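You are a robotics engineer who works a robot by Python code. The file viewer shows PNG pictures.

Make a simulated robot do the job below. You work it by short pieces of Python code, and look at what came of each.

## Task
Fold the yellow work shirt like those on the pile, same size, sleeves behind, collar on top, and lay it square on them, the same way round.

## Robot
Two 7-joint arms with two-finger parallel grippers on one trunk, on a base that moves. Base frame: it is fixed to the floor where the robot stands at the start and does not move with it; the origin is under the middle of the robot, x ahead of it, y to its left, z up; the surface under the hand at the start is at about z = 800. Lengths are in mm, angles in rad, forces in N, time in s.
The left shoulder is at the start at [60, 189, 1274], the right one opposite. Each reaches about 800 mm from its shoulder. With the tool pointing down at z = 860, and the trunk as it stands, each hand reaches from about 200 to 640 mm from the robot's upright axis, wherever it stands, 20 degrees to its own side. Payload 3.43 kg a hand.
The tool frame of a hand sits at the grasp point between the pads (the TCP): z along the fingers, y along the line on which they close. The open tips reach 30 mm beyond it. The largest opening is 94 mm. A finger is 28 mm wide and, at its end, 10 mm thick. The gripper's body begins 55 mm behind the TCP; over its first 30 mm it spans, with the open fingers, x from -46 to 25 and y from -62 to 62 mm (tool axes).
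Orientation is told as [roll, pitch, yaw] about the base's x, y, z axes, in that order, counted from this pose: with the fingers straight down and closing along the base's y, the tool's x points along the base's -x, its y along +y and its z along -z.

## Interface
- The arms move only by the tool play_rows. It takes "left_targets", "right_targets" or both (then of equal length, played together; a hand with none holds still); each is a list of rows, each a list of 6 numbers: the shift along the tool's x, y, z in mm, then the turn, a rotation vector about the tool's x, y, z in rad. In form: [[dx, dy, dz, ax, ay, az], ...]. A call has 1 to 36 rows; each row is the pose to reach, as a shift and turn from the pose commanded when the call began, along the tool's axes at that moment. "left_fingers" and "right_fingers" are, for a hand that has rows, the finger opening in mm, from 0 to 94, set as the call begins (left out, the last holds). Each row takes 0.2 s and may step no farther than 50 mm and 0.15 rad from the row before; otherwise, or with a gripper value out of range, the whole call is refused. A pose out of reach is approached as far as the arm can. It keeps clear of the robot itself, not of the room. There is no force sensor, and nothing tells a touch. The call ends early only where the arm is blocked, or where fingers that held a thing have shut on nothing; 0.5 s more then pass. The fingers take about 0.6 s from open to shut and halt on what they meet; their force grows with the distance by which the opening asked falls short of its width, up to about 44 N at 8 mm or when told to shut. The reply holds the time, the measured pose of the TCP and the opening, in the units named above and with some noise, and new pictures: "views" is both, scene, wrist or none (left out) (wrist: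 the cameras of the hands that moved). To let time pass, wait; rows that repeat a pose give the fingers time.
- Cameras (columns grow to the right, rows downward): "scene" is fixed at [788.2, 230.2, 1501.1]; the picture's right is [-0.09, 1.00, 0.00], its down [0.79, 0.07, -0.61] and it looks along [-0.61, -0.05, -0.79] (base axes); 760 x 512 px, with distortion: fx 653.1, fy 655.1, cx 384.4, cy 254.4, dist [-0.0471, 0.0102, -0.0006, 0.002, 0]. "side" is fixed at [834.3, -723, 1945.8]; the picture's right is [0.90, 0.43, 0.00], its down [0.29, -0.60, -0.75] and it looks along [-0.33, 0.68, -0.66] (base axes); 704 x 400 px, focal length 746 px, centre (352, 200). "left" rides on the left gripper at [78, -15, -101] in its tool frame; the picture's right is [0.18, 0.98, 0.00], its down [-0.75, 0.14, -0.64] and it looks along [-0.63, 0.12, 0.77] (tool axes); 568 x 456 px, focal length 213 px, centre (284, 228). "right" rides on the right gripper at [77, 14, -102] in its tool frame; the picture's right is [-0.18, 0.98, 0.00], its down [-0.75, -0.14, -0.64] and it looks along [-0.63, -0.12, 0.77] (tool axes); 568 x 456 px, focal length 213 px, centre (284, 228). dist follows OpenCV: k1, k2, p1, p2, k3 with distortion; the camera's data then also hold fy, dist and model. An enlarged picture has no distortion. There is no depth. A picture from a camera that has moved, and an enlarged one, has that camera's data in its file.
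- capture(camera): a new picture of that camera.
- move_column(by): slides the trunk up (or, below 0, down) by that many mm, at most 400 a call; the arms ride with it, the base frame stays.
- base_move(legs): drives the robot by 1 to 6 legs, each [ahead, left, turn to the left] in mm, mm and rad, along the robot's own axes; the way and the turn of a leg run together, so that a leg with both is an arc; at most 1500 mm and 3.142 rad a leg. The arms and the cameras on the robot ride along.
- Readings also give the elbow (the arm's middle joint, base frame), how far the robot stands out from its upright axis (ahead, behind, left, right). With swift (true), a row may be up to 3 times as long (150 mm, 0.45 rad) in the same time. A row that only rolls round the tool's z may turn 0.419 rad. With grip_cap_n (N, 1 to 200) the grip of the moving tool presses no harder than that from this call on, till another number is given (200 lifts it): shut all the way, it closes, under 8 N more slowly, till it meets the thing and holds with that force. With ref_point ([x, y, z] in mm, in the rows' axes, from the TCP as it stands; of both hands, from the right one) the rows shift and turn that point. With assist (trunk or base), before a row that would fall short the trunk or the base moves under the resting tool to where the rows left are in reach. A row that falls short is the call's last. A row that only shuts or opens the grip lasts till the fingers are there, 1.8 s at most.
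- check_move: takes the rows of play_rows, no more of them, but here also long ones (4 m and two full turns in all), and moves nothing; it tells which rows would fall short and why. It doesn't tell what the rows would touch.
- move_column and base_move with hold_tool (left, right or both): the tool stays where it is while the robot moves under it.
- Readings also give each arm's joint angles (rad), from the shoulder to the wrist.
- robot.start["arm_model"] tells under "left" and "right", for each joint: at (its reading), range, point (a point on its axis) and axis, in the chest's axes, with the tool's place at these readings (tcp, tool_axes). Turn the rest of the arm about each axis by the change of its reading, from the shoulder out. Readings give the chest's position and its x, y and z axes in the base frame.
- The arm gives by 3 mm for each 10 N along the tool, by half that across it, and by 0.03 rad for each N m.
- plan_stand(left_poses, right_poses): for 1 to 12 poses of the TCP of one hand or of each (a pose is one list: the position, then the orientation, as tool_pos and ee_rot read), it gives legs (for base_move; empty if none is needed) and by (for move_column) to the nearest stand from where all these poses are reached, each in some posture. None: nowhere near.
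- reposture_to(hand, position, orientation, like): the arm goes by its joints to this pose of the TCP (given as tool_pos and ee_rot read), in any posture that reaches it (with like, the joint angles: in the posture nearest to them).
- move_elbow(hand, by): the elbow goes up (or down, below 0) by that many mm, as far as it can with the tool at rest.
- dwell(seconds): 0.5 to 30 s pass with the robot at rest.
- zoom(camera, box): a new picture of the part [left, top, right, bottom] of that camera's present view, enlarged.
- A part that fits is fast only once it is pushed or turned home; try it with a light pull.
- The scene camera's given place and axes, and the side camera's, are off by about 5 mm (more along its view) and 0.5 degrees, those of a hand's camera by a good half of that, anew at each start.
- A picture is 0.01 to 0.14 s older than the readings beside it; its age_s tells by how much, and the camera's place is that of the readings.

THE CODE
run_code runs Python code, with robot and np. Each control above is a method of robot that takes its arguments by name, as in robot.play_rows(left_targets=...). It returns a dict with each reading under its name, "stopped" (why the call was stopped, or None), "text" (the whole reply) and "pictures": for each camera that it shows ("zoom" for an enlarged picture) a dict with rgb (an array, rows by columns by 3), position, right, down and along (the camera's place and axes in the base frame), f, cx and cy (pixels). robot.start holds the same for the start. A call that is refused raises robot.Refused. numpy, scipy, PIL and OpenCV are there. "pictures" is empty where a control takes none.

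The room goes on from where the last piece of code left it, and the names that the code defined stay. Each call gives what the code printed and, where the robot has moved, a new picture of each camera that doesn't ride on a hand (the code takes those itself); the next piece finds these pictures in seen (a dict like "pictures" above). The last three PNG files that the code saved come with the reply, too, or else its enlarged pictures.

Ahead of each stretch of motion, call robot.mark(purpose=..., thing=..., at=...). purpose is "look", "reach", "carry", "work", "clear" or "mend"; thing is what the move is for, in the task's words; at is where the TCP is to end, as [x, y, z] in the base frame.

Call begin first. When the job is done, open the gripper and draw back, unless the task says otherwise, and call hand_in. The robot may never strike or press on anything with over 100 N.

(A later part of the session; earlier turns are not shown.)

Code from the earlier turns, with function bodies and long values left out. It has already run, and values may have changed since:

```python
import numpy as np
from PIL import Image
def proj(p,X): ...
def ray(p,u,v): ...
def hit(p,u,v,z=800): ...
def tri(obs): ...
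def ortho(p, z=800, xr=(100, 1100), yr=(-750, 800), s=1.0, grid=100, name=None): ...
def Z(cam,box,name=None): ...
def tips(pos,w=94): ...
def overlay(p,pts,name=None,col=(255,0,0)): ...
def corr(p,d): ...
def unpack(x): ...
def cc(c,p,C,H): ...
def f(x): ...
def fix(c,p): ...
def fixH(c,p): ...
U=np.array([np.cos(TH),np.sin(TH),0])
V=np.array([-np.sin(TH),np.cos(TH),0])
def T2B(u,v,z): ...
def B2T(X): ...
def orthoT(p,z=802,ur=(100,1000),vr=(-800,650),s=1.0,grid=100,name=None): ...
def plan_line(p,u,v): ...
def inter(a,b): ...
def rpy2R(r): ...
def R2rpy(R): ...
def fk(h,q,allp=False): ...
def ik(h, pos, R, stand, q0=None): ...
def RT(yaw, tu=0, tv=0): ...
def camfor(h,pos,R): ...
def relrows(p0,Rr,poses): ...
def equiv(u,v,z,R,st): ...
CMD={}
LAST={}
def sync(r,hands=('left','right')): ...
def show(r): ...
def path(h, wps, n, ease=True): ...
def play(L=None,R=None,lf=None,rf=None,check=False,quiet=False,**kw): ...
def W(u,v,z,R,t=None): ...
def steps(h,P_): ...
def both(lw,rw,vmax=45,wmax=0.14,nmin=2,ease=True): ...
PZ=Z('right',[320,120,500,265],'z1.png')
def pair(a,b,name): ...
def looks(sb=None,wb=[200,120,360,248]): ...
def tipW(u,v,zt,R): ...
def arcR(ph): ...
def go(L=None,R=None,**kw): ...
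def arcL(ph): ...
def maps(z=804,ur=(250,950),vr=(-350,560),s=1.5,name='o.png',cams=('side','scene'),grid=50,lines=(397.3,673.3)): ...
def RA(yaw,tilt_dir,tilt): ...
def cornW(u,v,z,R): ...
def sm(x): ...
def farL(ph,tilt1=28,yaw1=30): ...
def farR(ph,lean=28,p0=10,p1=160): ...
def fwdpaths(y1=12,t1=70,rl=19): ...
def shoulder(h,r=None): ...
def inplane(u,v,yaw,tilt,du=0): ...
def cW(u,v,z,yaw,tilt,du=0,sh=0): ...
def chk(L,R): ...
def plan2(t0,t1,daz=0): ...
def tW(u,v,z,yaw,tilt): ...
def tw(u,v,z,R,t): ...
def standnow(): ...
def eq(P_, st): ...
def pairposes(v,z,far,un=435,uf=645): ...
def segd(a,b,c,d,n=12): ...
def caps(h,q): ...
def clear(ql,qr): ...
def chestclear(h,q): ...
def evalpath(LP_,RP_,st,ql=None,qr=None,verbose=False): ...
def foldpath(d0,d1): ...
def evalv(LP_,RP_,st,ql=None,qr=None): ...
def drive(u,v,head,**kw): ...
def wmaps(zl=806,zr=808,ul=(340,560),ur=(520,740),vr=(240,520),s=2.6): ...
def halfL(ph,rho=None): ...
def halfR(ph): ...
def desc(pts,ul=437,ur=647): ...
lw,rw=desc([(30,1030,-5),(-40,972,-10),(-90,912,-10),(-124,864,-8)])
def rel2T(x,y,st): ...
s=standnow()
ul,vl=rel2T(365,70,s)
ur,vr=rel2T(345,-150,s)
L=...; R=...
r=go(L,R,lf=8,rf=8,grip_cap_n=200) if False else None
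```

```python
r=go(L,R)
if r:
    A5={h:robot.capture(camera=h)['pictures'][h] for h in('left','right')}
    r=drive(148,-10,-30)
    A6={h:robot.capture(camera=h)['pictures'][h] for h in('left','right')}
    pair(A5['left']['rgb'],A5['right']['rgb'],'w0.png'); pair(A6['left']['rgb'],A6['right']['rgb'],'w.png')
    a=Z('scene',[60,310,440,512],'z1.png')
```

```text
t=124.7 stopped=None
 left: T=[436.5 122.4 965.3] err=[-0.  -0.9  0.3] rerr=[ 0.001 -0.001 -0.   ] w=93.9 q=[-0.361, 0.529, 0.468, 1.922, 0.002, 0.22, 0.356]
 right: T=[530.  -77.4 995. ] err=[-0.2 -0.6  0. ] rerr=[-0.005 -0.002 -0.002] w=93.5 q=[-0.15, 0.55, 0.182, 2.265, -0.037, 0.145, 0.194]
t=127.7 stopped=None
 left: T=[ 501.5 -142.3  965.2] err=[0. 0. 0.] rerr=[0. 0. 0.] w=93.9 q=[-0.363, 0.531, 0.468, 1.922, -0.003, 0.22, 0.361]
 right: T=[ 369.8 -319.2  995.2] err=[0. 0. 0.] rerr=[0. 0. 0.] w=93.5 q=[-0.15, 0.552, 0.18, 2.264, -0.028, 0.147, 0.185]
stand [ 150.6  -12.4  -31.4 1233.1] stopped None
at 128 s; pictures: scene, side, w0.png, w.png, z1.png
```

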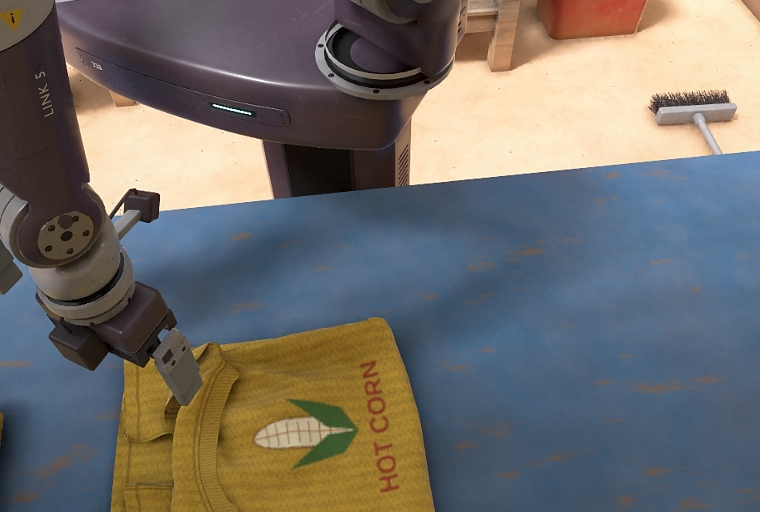

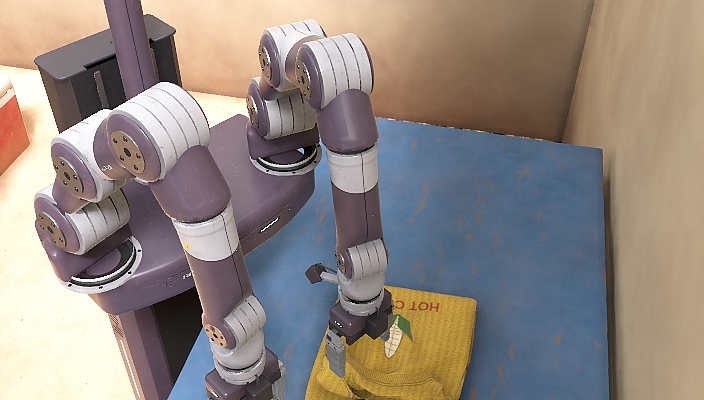

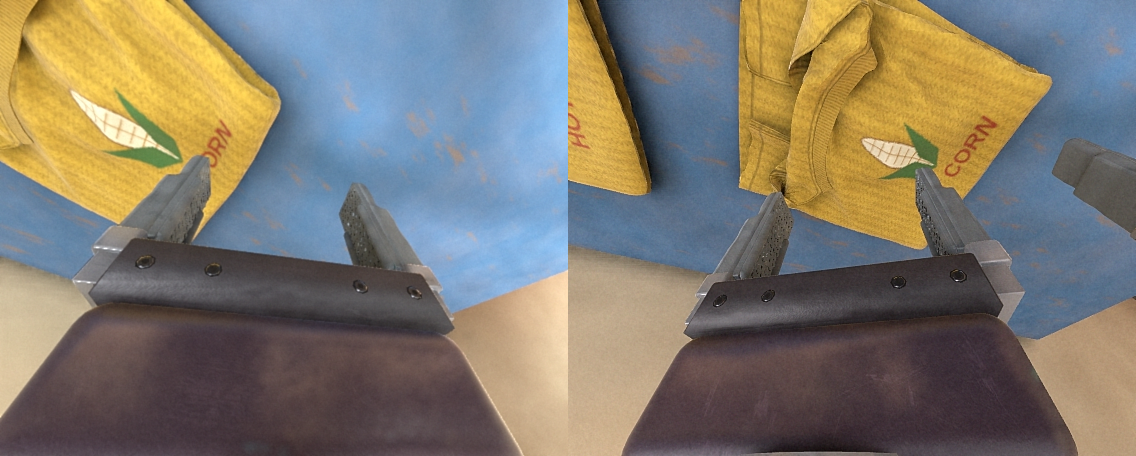

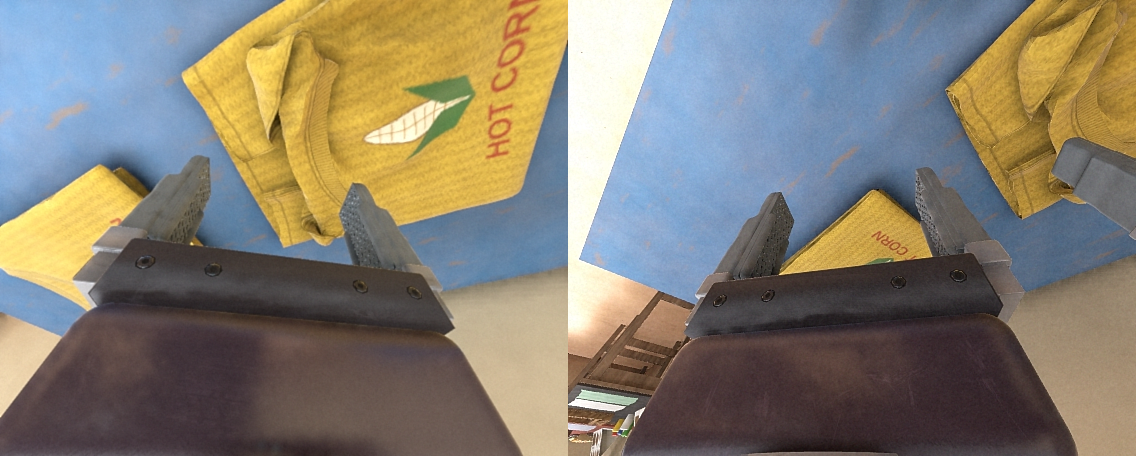

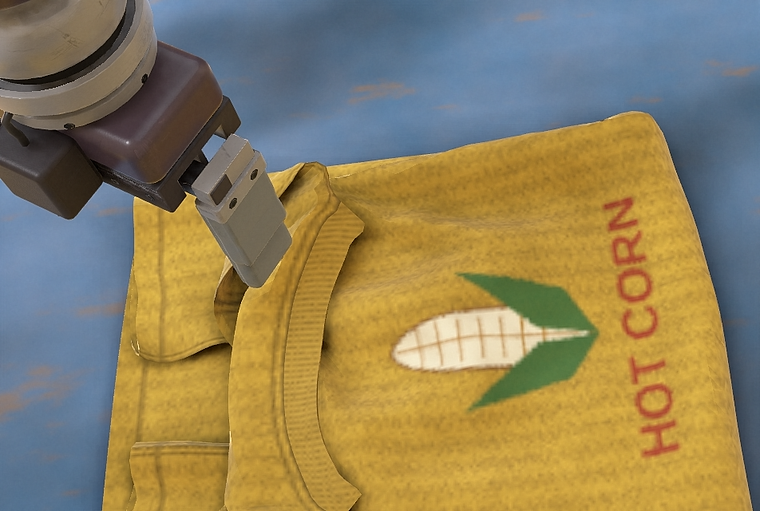

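```python
zl=Z('left',[170,10,400,250],'z1.png')
zr=Z('right',[360,0,568,220],'z2.png')
zs=Z('side',[310,340,470,400],'z3.png')
zp=Z('right',[200,170,370,290]); zp2=Z('left',[0,150,200,320])
```

```text
at 128 s; pictures: z1.png, z2.png, z3.png
```

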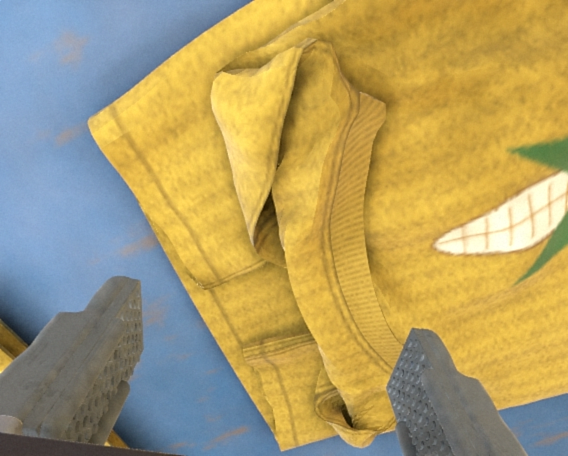

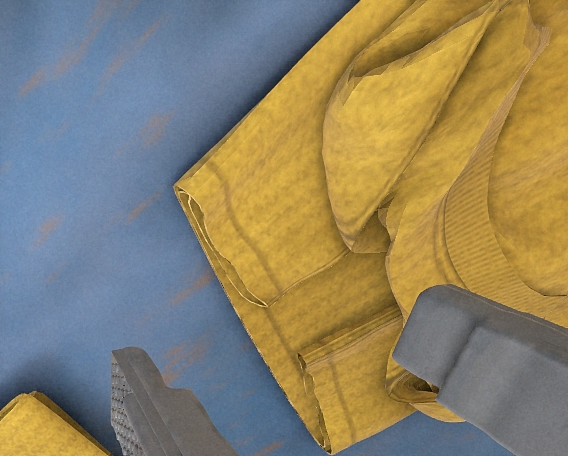

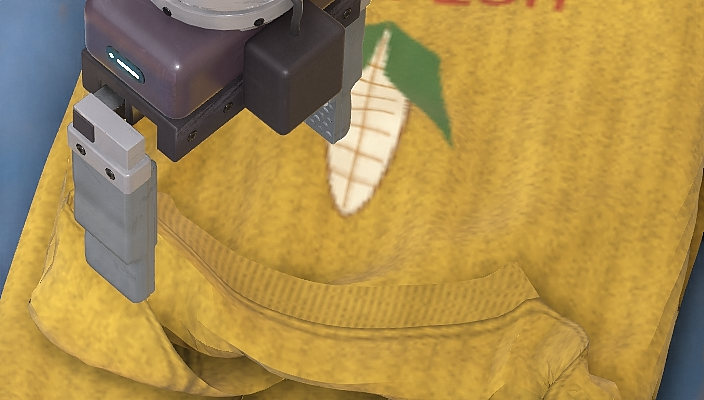

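```python
sa=fix('scene',a); ss=fix('side',zs); lz=fix('left',zl); rz=fix('right',zr)
print('hem near corner: map',B2T(hit(sa,134,197,806)).round(1),'left',B2T(hit(lz,88,123,806)).round(1),'right',B2T(hit(rz,174,187,806)).round(1))
print('far flap corner: map',B2T(hit(sa,131,444,808)).round(1),'left',B2T(hit(lz,242,350,808)).round(1),'right',B2T(hit(rz,298,355,808)).round(1))
print('hem far corner: left',B2T(hit(lz,281,451,806)).round(1),'right',B2T(hit(rz,329,454,806)).round(1))
for nm,p1,p2 in [('near tip',(366,225),(168,195)),('far tip',(362,494),(515,263)),('corn top',(392,355),(345,215)),('corn base',(598,333),(386,22)),('leaf far',(467,409),(452,148))]:
    X_,res=tri([(sa,*p1),(ss,*p2)]); print(nm,B2T(X_).round(1),res)
o1=orthoT(ss,z=830,ur=(380,720),vr=(-240,0),s=2.5,grid=20);o2=orthoT(sa,z=830,ur=(380,720),vr=(-240,0),s=2.5,grid=20);o3=orthoT(lz,z=830,ur=(380,720),vr=(-240,0),s=2.5,grid=20)
Wd=Image.new('RGB',(o1.width*3,o1.height))
for i,o in enumerate((o1,o2,o3)): Wd.paste(o,(i*o1.width,0))
Wd.save('o.png')
```

```text
hem near corner: map [ 407.5 -213.6  806. ] left [ 414.5 -214.   806. ] right [ 410.1 -207.5  806. ]
far flap corner: map [ 558.4 -198.2  808. ] left [ 566.3 -196.1  808. ] right [ 559.5 -190.5  808. ]
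hem far corner: left [ 675.6 -208.3  806. ] right [ 669.9 -200.4  806. ]
near tip [460.5 -70.9 832.3] [array([-0.6,  2.4]), array([-2.5, -2.3])]
far tip [607.9 -72.2 832.4] [array([ 0.1, -0.3]), array([0.4, 0.2])]
corn top [534.5 -58.1 823.5] [array([-0. ,  0.3]), array([-0.2, -0.2])]
corn base [532.5  53.8 815.8] [array([ 0.5, -2.1]), array([2.1, 1.6])]
leaf far [572.3 -18.7 830.6] [array([-0.2,  1.1]), array([-1. , -0.8])]
at 128 s; pictures: o.png
```

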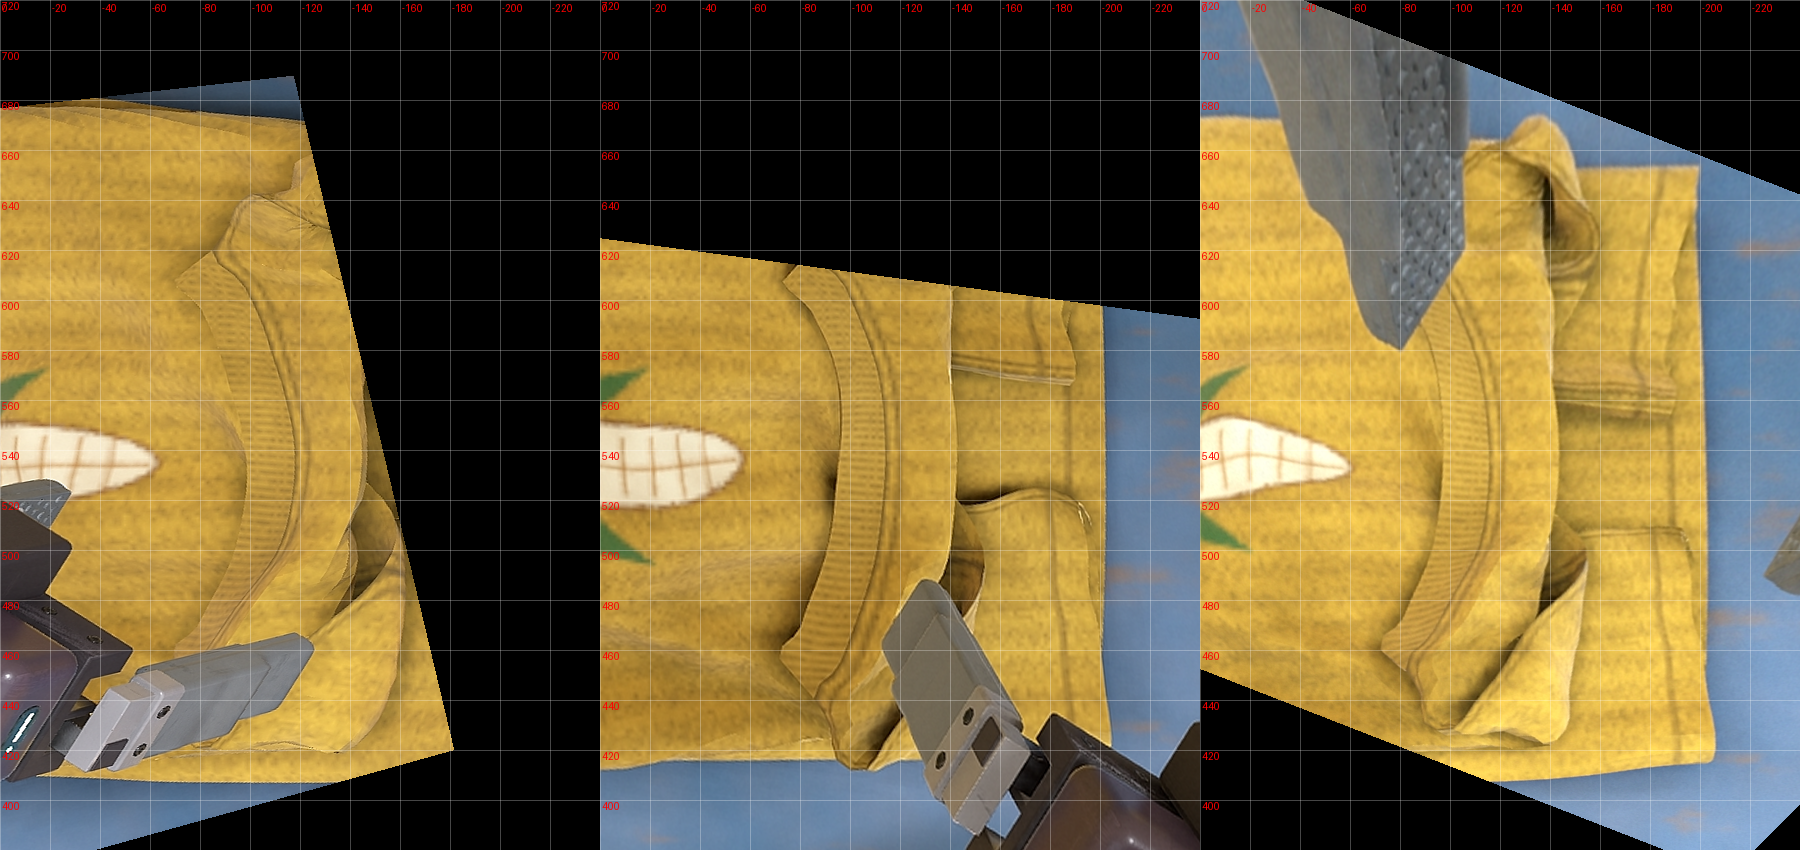

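```python
from scipy import ndimage as ndi
def hmap(pa,pb,ur,vr,zs_,s=1.0,win=7,name='o.png',zlim=None):
    def g(p,z):
        im=np.array(orthoT(p,z=z,ur=ur,vr=vr,s=s,grid=0)).astype(np.float32); ok=im.sum(2)>0; im=np.log(im[...,:2].mean(2)+5)
        return (ndi.gaussian_filter(im,0.8*s)-ndi.gaussian_filter(im,3.5*s))*ndi.binary_erosion(ok,iterations=6)
    sc=[]
    for z in zs_:
        A=g(pa,z);B=g(pb,z); G=lambda x: ndi.gaussian_filter(x,win*s)
        sc.append(G(A*B)/np.sqrt(G(A*A)*G(B*B)+1e-12))
    sc=np.array(sc); k=sc.argmax(0); Zm=np.array(zs_)[k].astype(float); conf=sc.max(0)
    return Zm,conf
def showh(Zm,conf,ur,vr,step=20,thr=0.35):
    vs=list(range(int(vr[1])-10,int(vr[0]),-step)); print('   u\\v',' '.join(f'{v:4d}' for v in vs))
    for u in range(int(ur[1])-10,int(ur[0]),-step):
        print(f'{u:6d}',' '.join((f'{Zm[int(ur[1]-u),int(vr[1]-v)]:4.0f}' if conf[int(ur[1]-u),int(vr[1]-v)]>thr else '   .') for v in vs))
sA=fix('scene',Z('scene',[100,310,440,512])); sB=fix('side',Z('side',[300,275,500,400]))
ur_,vr_=(390,700),(-160,140)
Zm,conf=hmap(sA,sB,ur_,vr_,np.arange(800,850,1.0)); showh(Zm,conf,ur_,vr_)
lz2=fix('left',Z('left',[230,0,540,250])); lz2['position']=lz2['position']-7.5*U-1*V
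Zm,conf=hmap(sA,lz2,ur_,vr_,np.arange(800,850,1.0)); showh(Zm,conf,ur_,vr_)
```

```text
u\v  130  110   90   70   50   30   10  -10  -30  -50  -70  -90 -110 -130 -150
   690    .    .    .    .    .    .    .    .    .    .    .    .    .    .    .
   670    .    .    .    .    .    .    .    .    .    .    .    .    .    .    .
   650    .    .    .    .    .    .    .    .    .    .    .    .    .    .    .
   630  824  825  834    .    .    .    .    .    .    .    .    .    .    .    .
   610  824  823  830  827  828  828  829  831    .    .    .    .    .    .    .
   590  822  822  826  825  826  824  823  825  826  829  835  835  830  832    .
   570  821  821  824  821  823  821  824  830  830  831  834  832  830  830    .
   550  819  819  819  818  818  820  823  829  828  825  821  827  827  827    .
   530  819  819  818  817  818  820    .    .    .  827  824  826  826  827    .
   510  820  820    .    .    .    .  808    .    .  835  831  826    .  831    .
   490  820    .    .    .    .    .    .    .    .  809    .  828    .  825    .
   470    .  848    .    .    .    .    .    .    .    .  832    .    .    .  837
   450    .    .    .    .    .    .    .    .    .    .    .    .    .    .    .
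   430    .  844    .    .    .    .    .    .    .    .    .    .  849    .  834
   410    .    .  831  832  835    .    .  817  811  809  808  806    .    .  803
   u\v  130  110   90   70   50   30   10  -10  -30  -50  -70  -90 -110 -130 -150
   690    .    .    .    .    .    .    .    .    .    .    .    .    .    .    .
   670    .    .    .    .    .    .    .    .    .    .    .    .    .    .    .
   650    .    .    .    .    .    .    .    .    .    .    .    .    .    .    .
   630  822  822  801    .    .    .    .    .    .    .    .    .    .    .    .
   610  821  821    .  821  833  844  845  846    .    .    .    .    .    .    .
   590    .    .    .    .  807  843  841  818  819    .    .    .  823  826  814
   570    .    .    .    .    .  814  842  824  824  835    .  826  824  826  815
   550    .    .  811    .  812  813  818  824  821  817  815  825  822  823  814
   530    .    .    .    .  810  812  815  827  829    .    .  820  820  821  816
   510    .    .    .    .  829  819  822  825  830    .  824  820  820  823    .
   490    .    .    .    .    .  820  825  827  826    .  820  821    .  821  823
   470    .    .    .    .    .    .    .  823    .  810  824  823    .    .    .
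   450    .    .    .    .    .    .    .  826    .  816  826    .  842    .    .
   430    .    .    .    .    .    .    .    .    .    .  812  844  843    .  813
   410    .    .    .    .    .    .    .    .    .    .    .    .    .    .    .
at 128 s; pictures: 528_zoom.png, 529_zoom.png, 530_zoom.png
```

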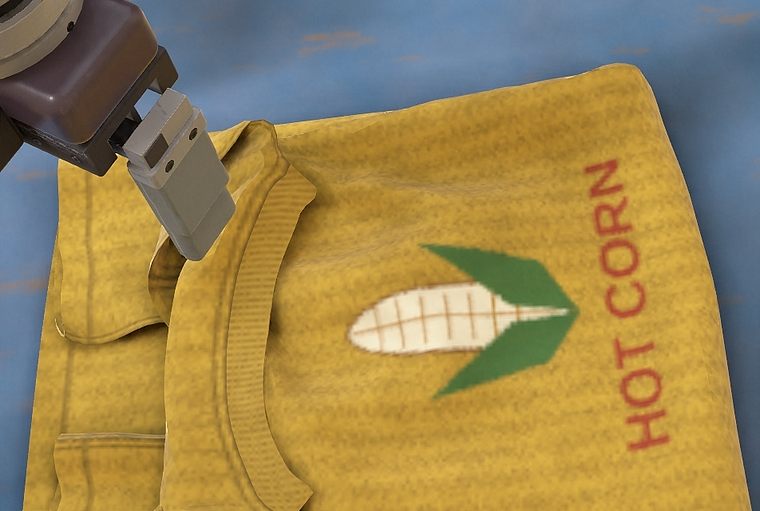

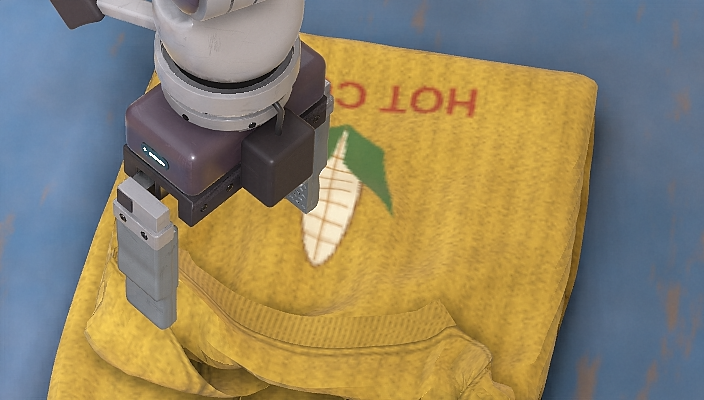

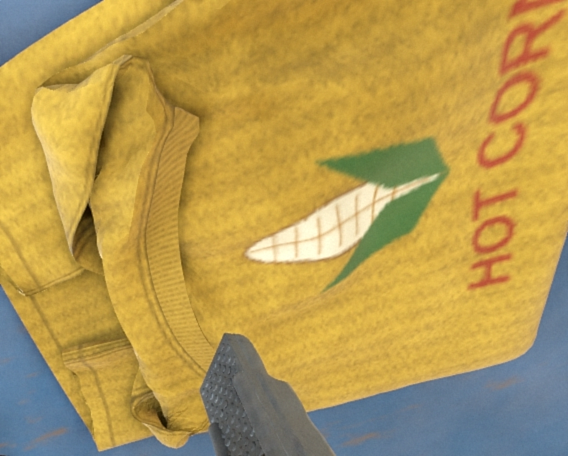

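```python
L,R=both([tw(600,-60,900,RT(0),0.55),tw(630,-42,850,RT(14),0.82),tw(630,-44,827,RT(15),1)],[tw(425,-110,915,RT(-10),0.55),tw(453,-37,855,RT(0),0.82),tw(454,-38,822,RT(0),1)],vmax=42)
print(evalpath(L,R,standnow()))
r=go(L,R,lf=8,rf=8,views='wrist')
if r:
    looks(wb=[110,20,420,270])
    a=Z('scene',[100,310,360,512],'z1.png')
```

```text
(np.float64(0.0), np.float64(0.0), np.float64(15.0), np.float64(18.0))
t=131.8 stopped=None
 left: T=[630.  -44.8 856.8] err=[ 0.  -0.8 -0.2] rerr=[ 0.002  0.003 -0.002] w=7.3 q=[0.091, 0.913, 0.482, 1.585, -0.019, 0.164, 0.738]
 right: T=[454.2 -38.2 852.2] err=[ 0.2 -0.2  0.2] rerr=[-0.004 -0.005  0.004] w=7.9 q=[-0.998, 1.093, 0.195, 1.67, -0.037, 0.182, 0.482]
at 132 s; pictures: scene, side, w.png, z1.png
```

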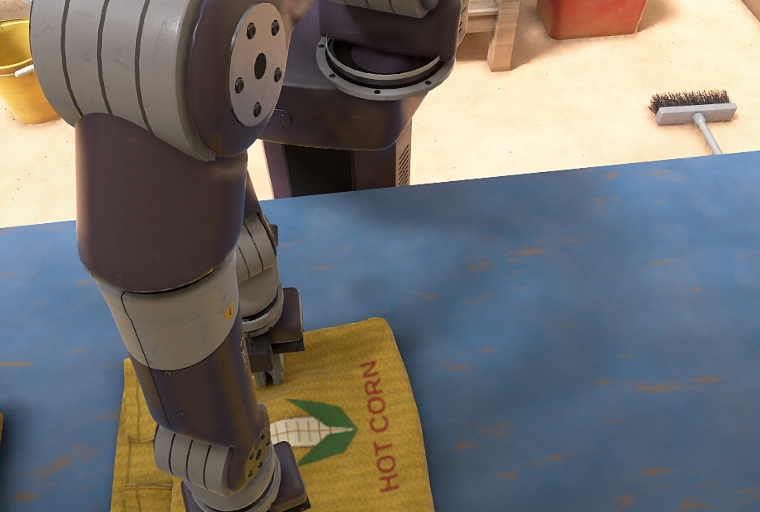

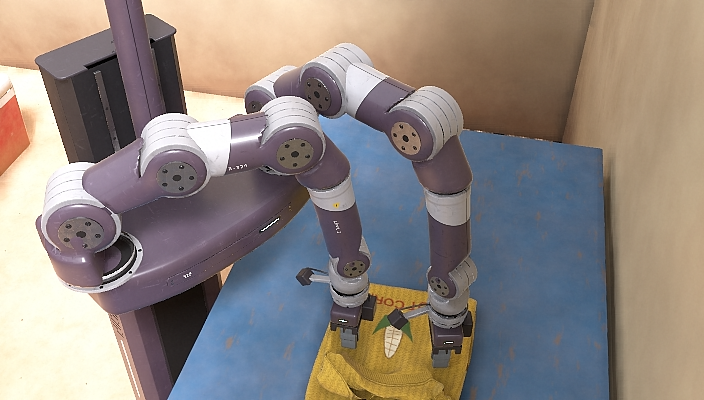

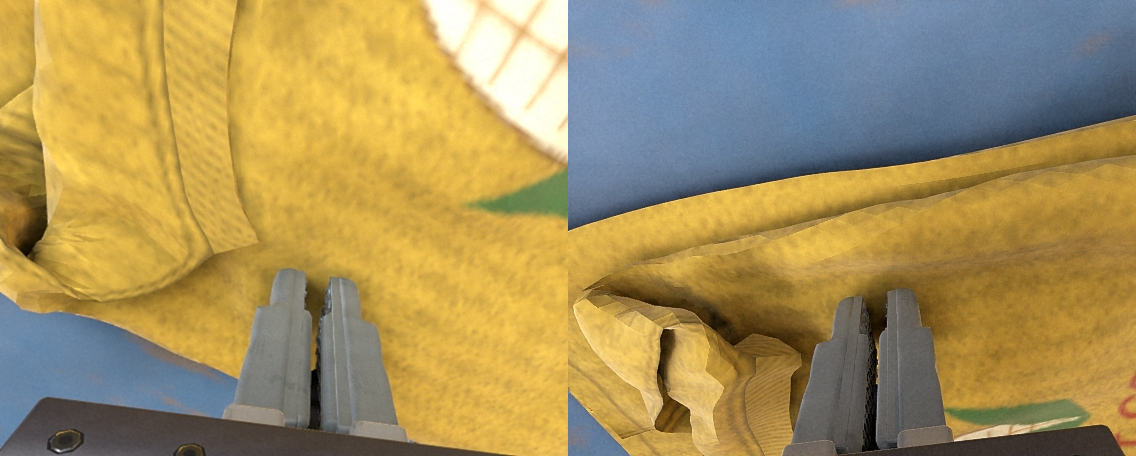

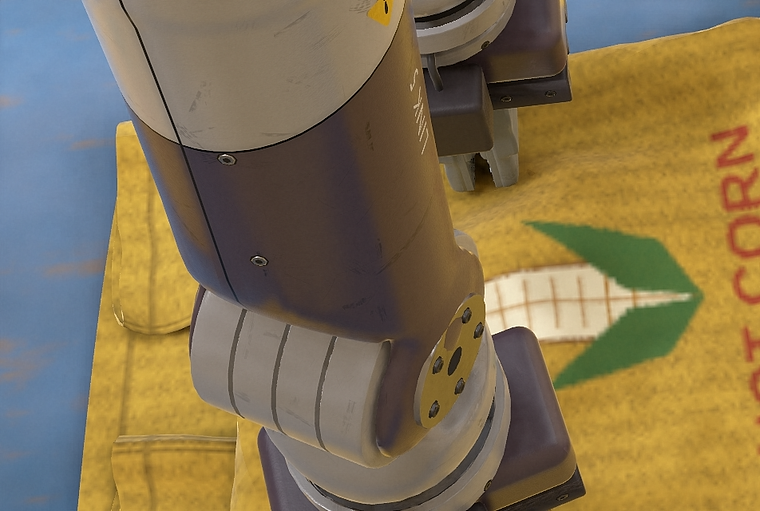

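```python
robot.mark(purpose='work',thing='yellow work shirt, stroke the collar flat',at=[float(x) for x in T2B(630,-205,855)])
L,R=both([tipW(628,-125,827,RT(15))],[tipW(454,-119,823,RT(0))],vmax=14)
r=go(L,R,views='wrist')
if r:
    looks(wb=[110,0,450,273])
    a=Z('side',[290,290,490,400],'z1.png')
```

```text
t=134.1 stopped=None
 left: T=[ 627.5 -126.   857. ] err=[-0.5 -1.   0. ] rerr=[ 0.002  0.003 -0.002] w=7.3 q=[-0.091, 0.993, 0.41, 1.447, -0.007, 0.293, 0.906]
 right: T=[ 453.4 -119.9  853. ] err=[-0.6 -0.9  0. ] rerr=[-0.002 -0.002  0.002] w=8.1 q=[-0.792, 1.04, 0.246, 1.765, -0.024, 0.089, 0.265]
at 134 s; pictures: scene, side, w.png, z1.png
```

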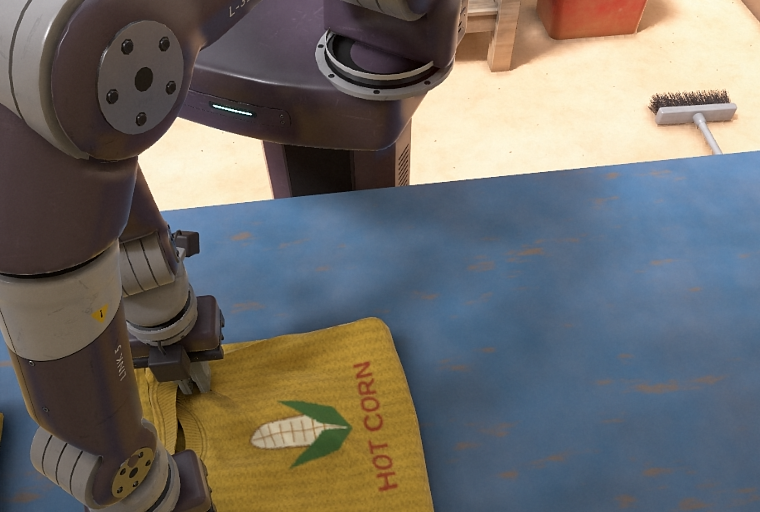

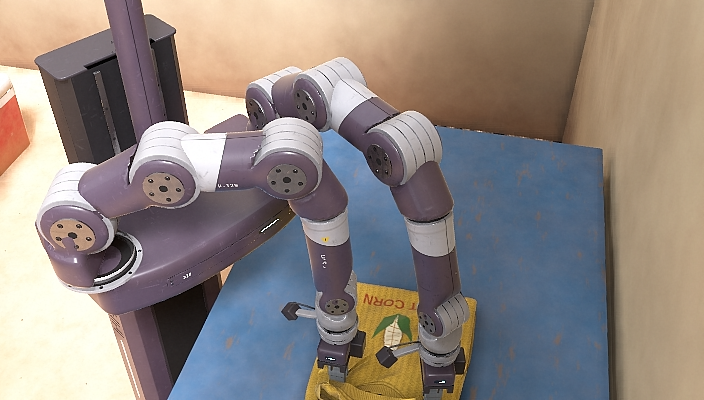

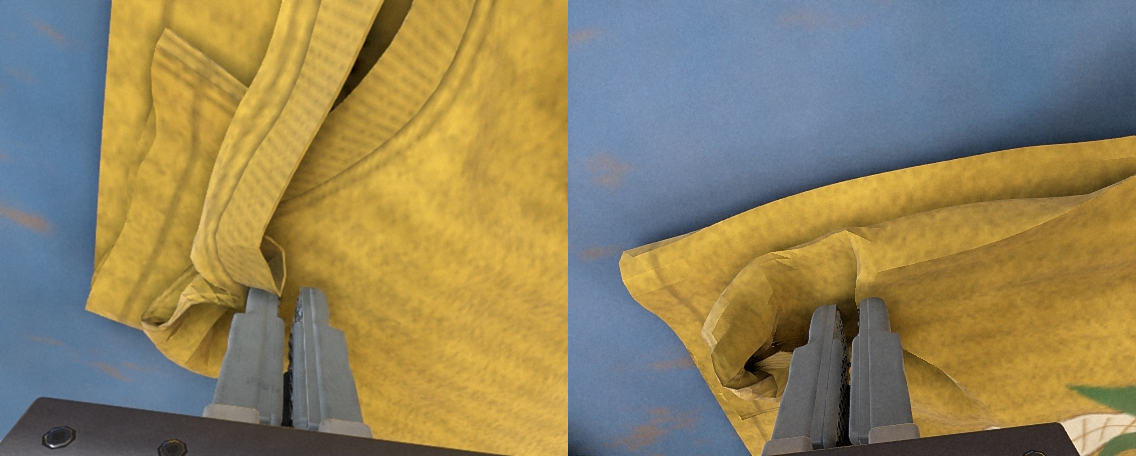

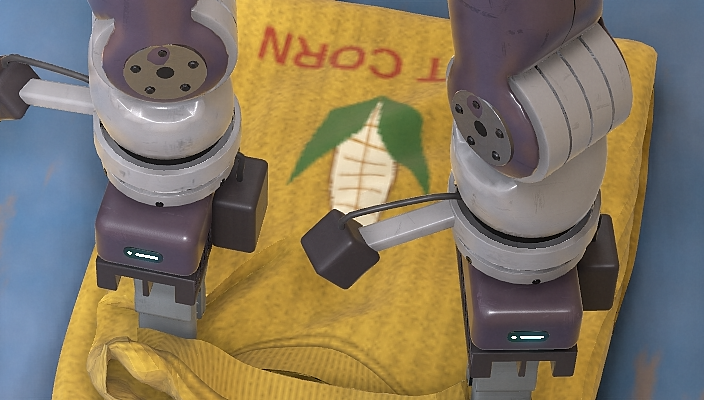

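```python
L,R=both([tipW(630,-170,824,RT(15)),tipW(632,-215,823,RT(14))],[tipW(451,-163,822,RT(0)),tipW(448,-208,822,RT(0))],vmax=14)
r=go(L,R,views='wrist')
if r:
    looks(wb=[130,0,500,297])
    a=Z('scene',[40,310,440,512],'z1.png')
```

```text
t=136.4 stopped=None
 left: T=[ 631.  -216.5  852.9] err=[-1.  -1.5 -0.1] rerr=[0.    0.    0.002] w=7.3 q=[-0.241, 1.166, 0.284, 1.194, -0.002, 0.496, 1.038]
 right: T=[ 447.4 -209.   852. ] err=[-0.6 -1.   0. ] rerr=[ 0.    -0.002  0.004] w=7.9 q=[-0.543, 1.019, 0.272, 1.813, -0.026, 0.033, 0.016]
at 136 s; pictures: scene, side, w.png, z1.png
```

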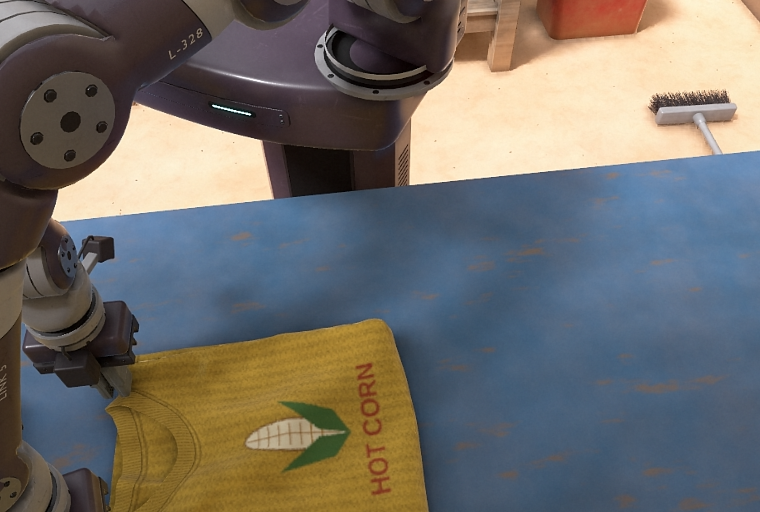

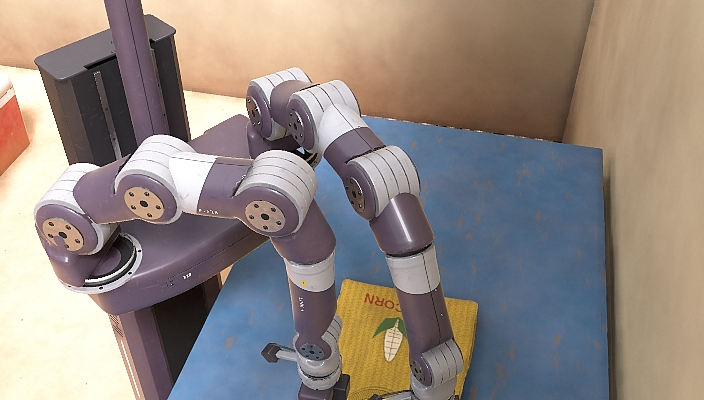

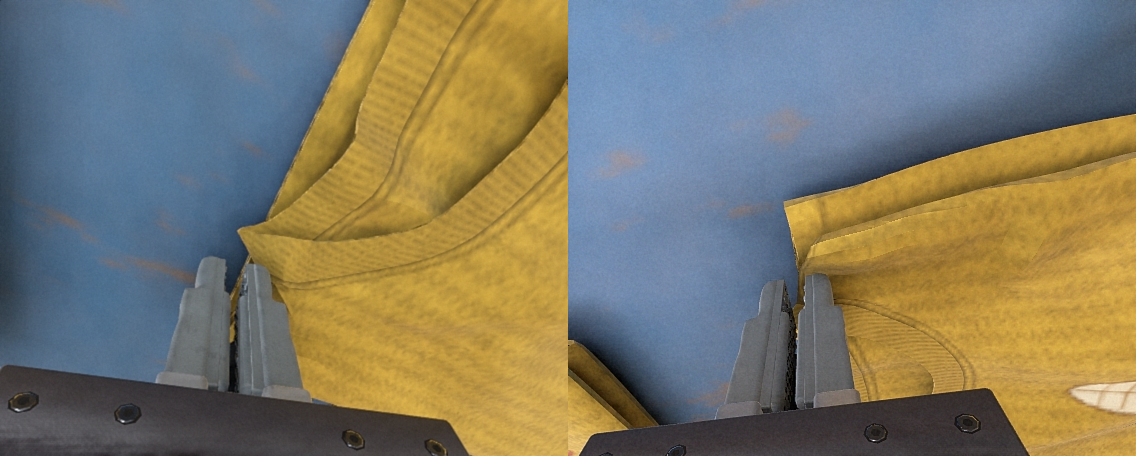

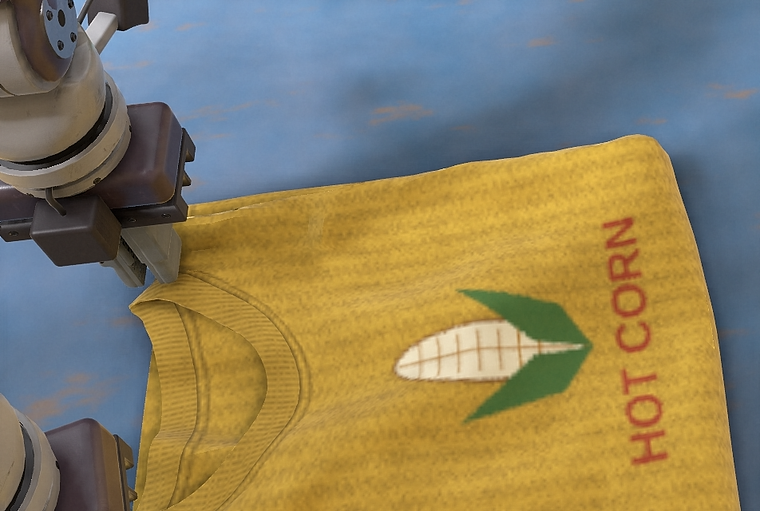

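```python
robot.mark(purpose='reach',thing='folded yellow work shirt, both shoulder corners',at=[float(x) for x in T2B(650,-160,842)])
L,R=both([tw(634,-216,845,RT(12),0.4),tw(650,-165,875,RT(0),1)],[tw(447,-208,845,RT(0),0.4),tw(444,-158,875,RT(0),1)],vmax=22)
r=go(L[:2],R[:2],quiet=True) if False else None
r=go(L,R,views='wrist')
if r:
    l=fix('left',Z('left',[100,0,568,300])); r_=fix('right',Z('right',[100,0,568,300]))
    pair(np.array(orthoT(r_,z=815,ur=(370,720),vr=(-260,160),s=2.2,grid=20)),np.array(orthoT(l,z=815,ur=(370,720),vr=(-260,160),s=2.2,grid=20)),'o2.png')
    maps(ur=(370,720),vr=(-260,160),s=2.2,cams=('side','scene'),lines=(),z=815,grid=20)
    pair(r['pictures']['left']['rgb'],r['pictures']['right']['rgb'],'w.png')
```

```text
t=138.3 stopped=None
 left: T=[ 649.5 -166.5  905.5] err=[-0.5 -1.5  0.5] rerr=[-0.002 -0.     0.002] w=7.3 q=[-0.133, 0.956, 0.33, 1.375, 0.002, 0.475, 0.681]
 right: T=[ 443.8 -159.5  904.9] err=[-0.2 -1.5 -0.1] rerr=[-0.002 -0.002  0.002] w=7.9 q=[-0.689, 0.857, 0.258, 1.918, -0.026, 0.105, 0.164]
at 138 s; pictures: scene, side, o2.png, o.png, w.png
```

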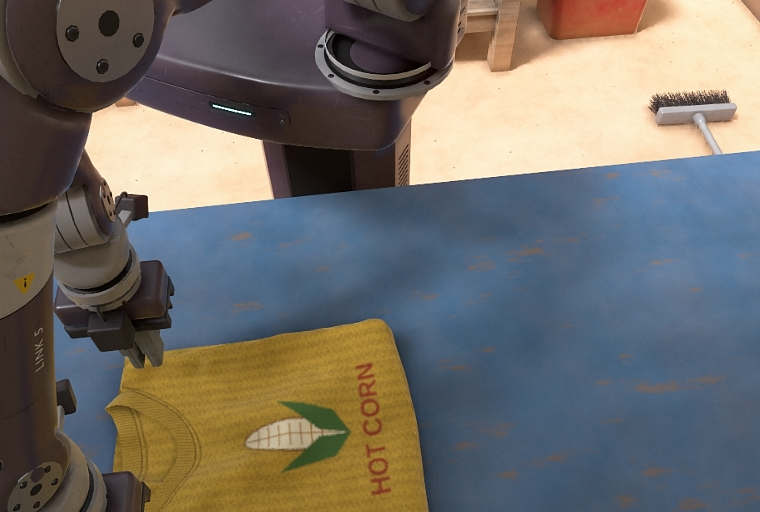

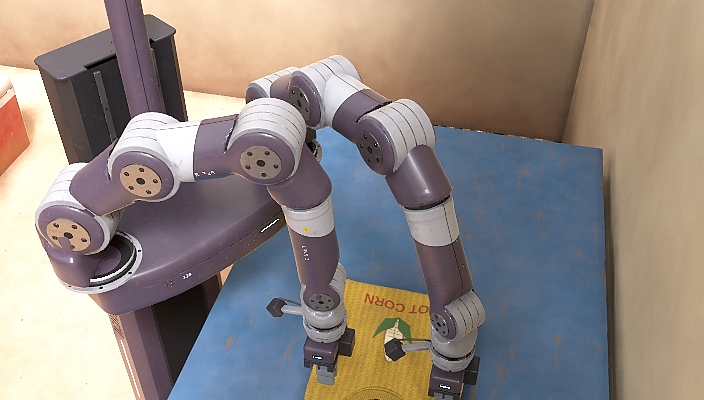

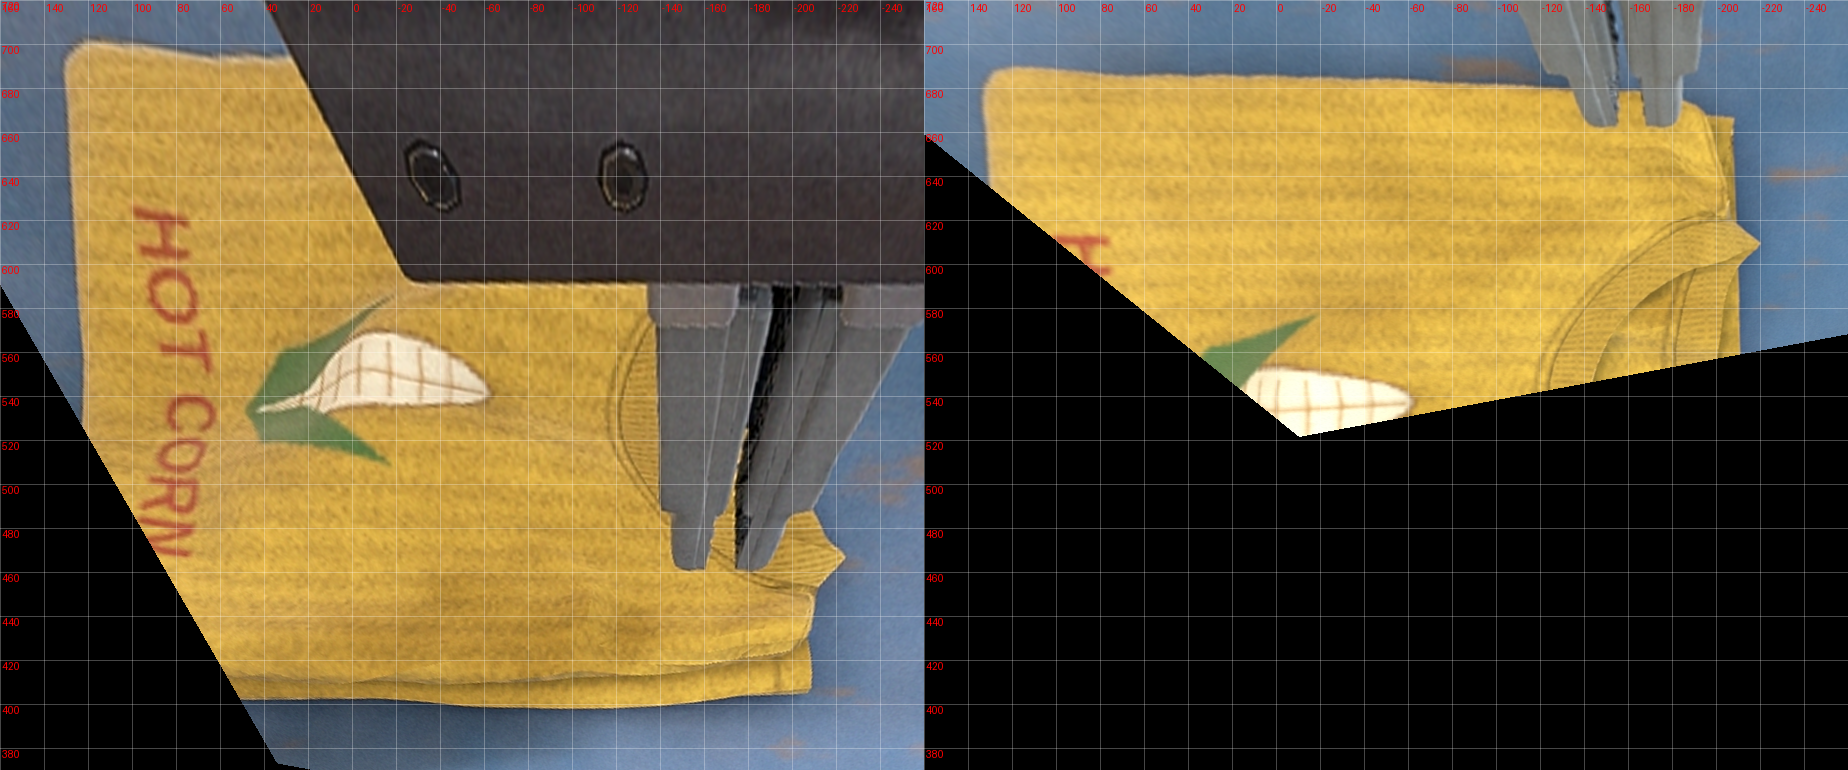

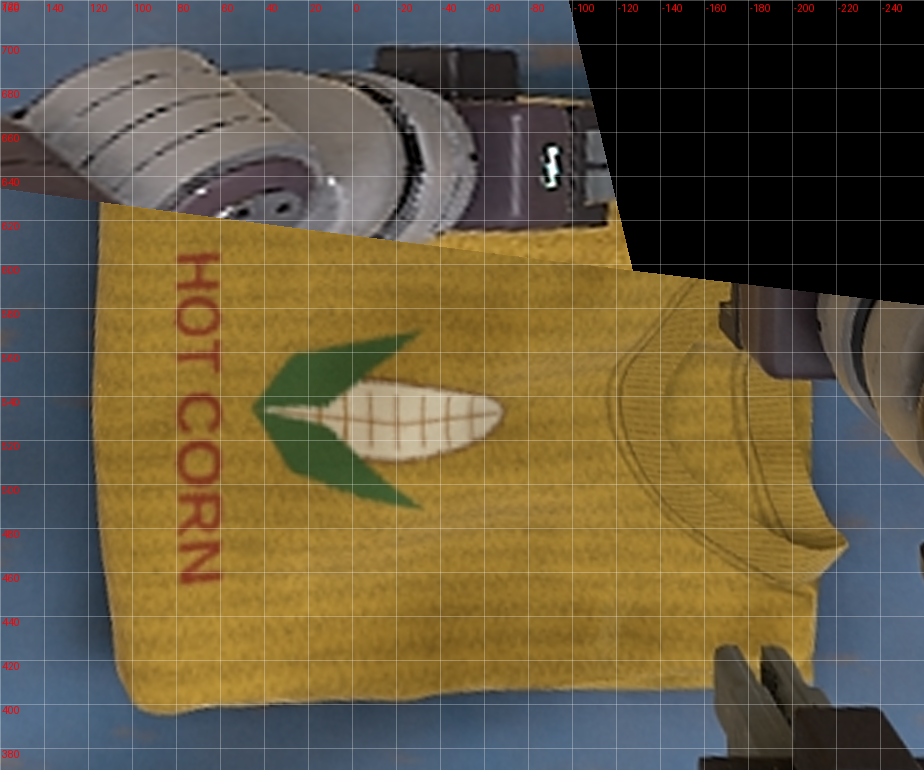

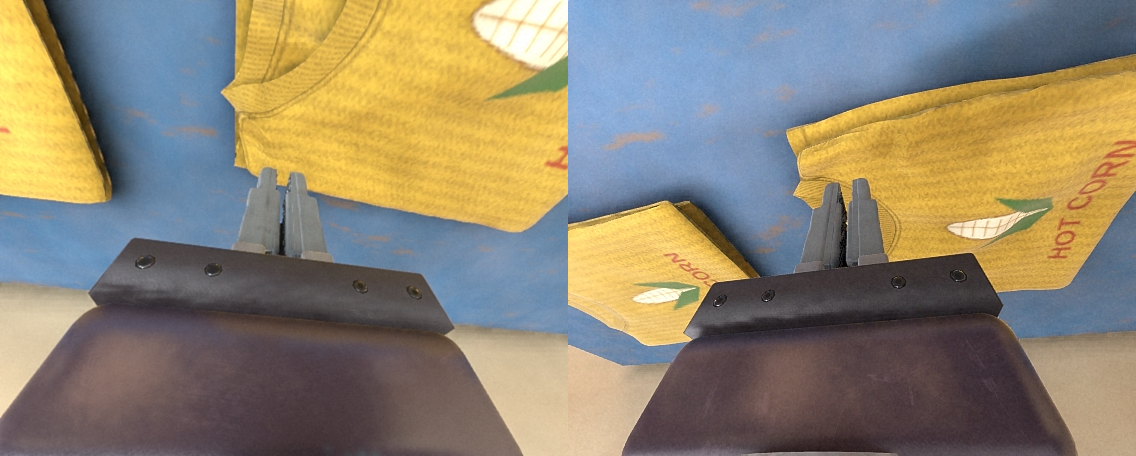

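```python
pr=Z('right',[0,190,200,350],'z1.png'); pl=Z('left',[0,0,200,220])
prz=fix('right',pr); prz['position']=prz['position']-2*U-7*V
plz=fix('left',pl); plz['position']=plz['position']-7.5*U-1*V
pA=fix('right',PZ); pA['position']=pA['position']+4.5*U+3.3*V
ur_,vr_=(420,780),(-720,-280)
for nm,p1,p2 in [('A1-now',pA,prz),('now L-R',plz,prz),('A1-L',pA,plz)]:
    Zm,conf=hmap(p1,p2,ur_,vr_,np.arange(800,850,1.0),win=10); print(nm); showh(Zm,conf,ur_,vr_,step=40,thr=0.4)
o=[np.array(orthoT(p,z=825,ur=ur_,vr=vr_,s=1.45,grid=20)) for p in (prz,plz,pA)]
Image.fromarray(np.concatenate(o,1)).save('o.png')
```

```text
A1-now
   u\v -290 -330 -370 -410 -450 -490 -530 -570 -610 -650 -690
   770    .    .    .    .    .    .    .    .    .    .    .
   730    .    .    .    .    .    .    .  830  830  830    .
   690    .    .    .    .    .    .    .    .  824    .  818
   650    .    .    .    .    .    .  828  828    .  819  818
   610    .    .    .    .    .  826  829    .    .    .    .
   570  828    .    .    .  827  829  823    .    .    .    .
   530  832  844    .    .  830    .    .    .    .    .    .
   490  834  845    .    .    .    .    .    .    .    .    .
   450  836    .  817  802    .    .    .    .    .    .    .
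now L-R
   u\v -290 -330 -370 -410 -450 -490 -530 -570 -610 -650 -690
   770    .    .    .    .    .    .    .    .    .    .    .
   730    .    .    .    .    .    .    .    .    .    .    .
   690    .    .    .    .    .    .    .    .    .    .    .
   650    .    .    .    .    .    .    .    .    .    .    .
   610    .    .    .    .    .    .    .    .    .    .    .
   570    .    .    .    .    .    .    .    .    .    .    .
   530    .    .    .    .    .    .    .    .    .    .    .
   490    .    .    .    .    .    .    .    .    .    .    .
   450    .    .    .    .    .    .    .    .    .    .    .
A1-L
   u\v -290 -330 -370 -410 -450 -490 -530 -570 -610 -650 -690
   770    .    .    .    .    .    .    .    .    .    .    .
   730    .  828  828  826    .    .    .    .    .    .    .
   690    .  823  830    .    .    .    .    .    .    .    .
   650  847  838    .    .    .    .    .    .    .    .    .
   610  847    .    .    .    .    .    .    .    .    .    .
   570    .    .    .    .    .    .    .    .    .    .    .
   530    .    .    .    .    .    .    .    .    .    .    .
   490    .    .    .    .    .    .    .    .    .    .    .
   450    .    .    .    .    .    .    .    .    .    .    .
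at 138 s; pictures: z1.png, o.png
```

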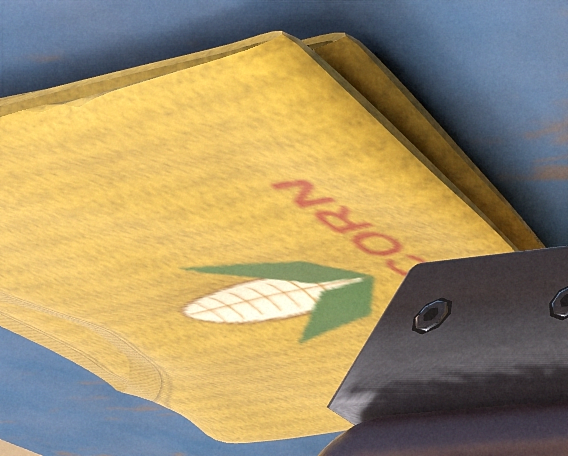

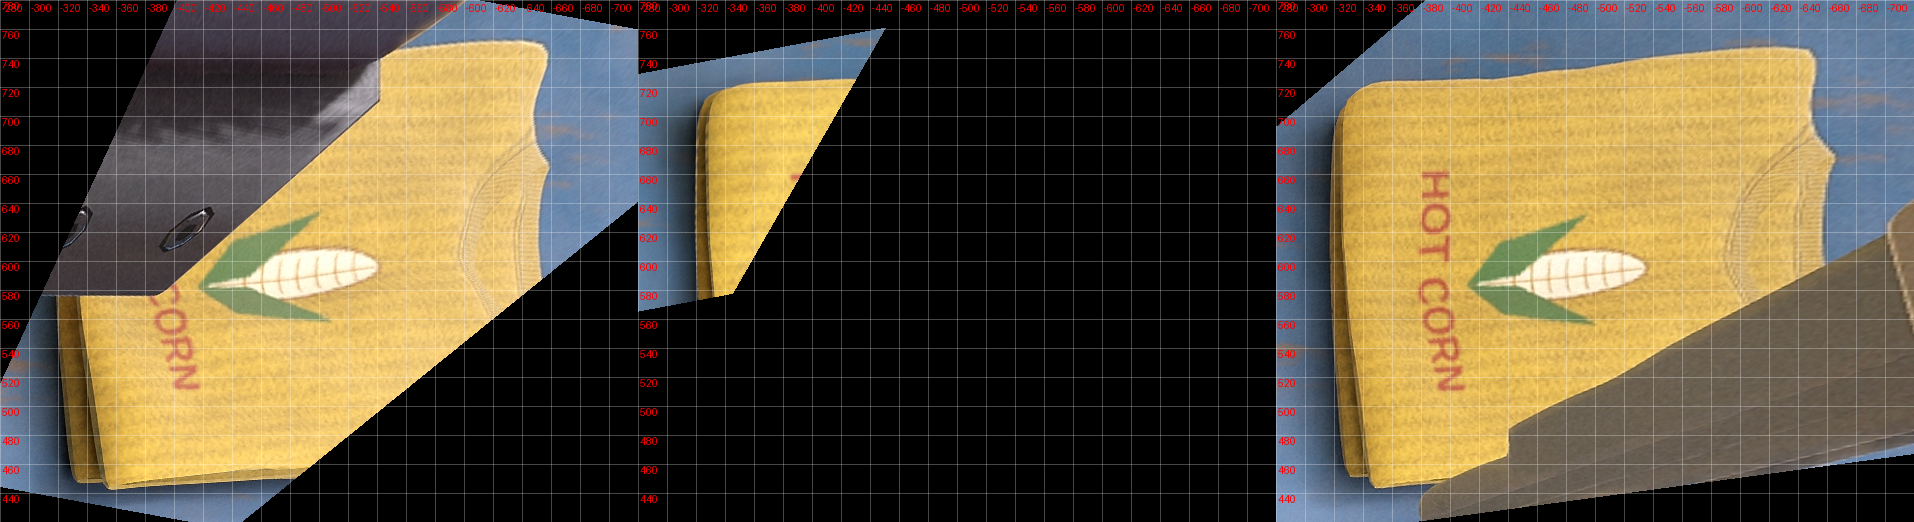

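```python
print(standnow())
print(CMD)
show(LAST['r'])
ps={c:robot.capture(camera=c)['pictures'][c] for c in ['scene','side','left','right']}
from PIL import Image
for c in ['scene','left','right']:
    Image.fromarray(ps[c]['rgb']).save(f'cur_{c}.png')
```

```text
(np.float64(150.60132640340692), np.float64(-12.372973997163804), np.float64(-31.421128341751757), 1233.2)
{'left': (array([670.40258241, -16.89312001, 905.        ]), array([[-0.97514935, -0.2215485 ,  0.        ],
       [-0.2215485 ,  0.97514935,  0.        ],
       [-0.        ,  0.        , -1.        ]])), 'right': (array([467.97097594, -55.70606504, 905.        ]), array([[-0.97514935, -0.2215485 ,  0.        ],
       [-0.2215485 ,  0.97514935,  0.        ],
       [-0.        ,  0.        , -1.        ]]))}
t=138.3 stopped=None
 left: T=[ 649.5 -166.5  905.5] err=[-0.5 -1.5  0.5] rerr=[-0.002 -0.     0.002] w=7.3 q=[-0.133, 0.956, 0.33, 1.375, 0.002, 0.475, 0.681]
 right: T=[ 443.8 -159.5  904.9] err=[-0.2 -1.5 -0.1] rerr=[-0.002 -0.002  0.002] w=7.9 q=[-0.689, 0.857, 0.258, 1.918, -0.026, 0.105, 0.164]
at 138 s; pictures: cur_scene.png, cur_left.png, cur_right.png
```

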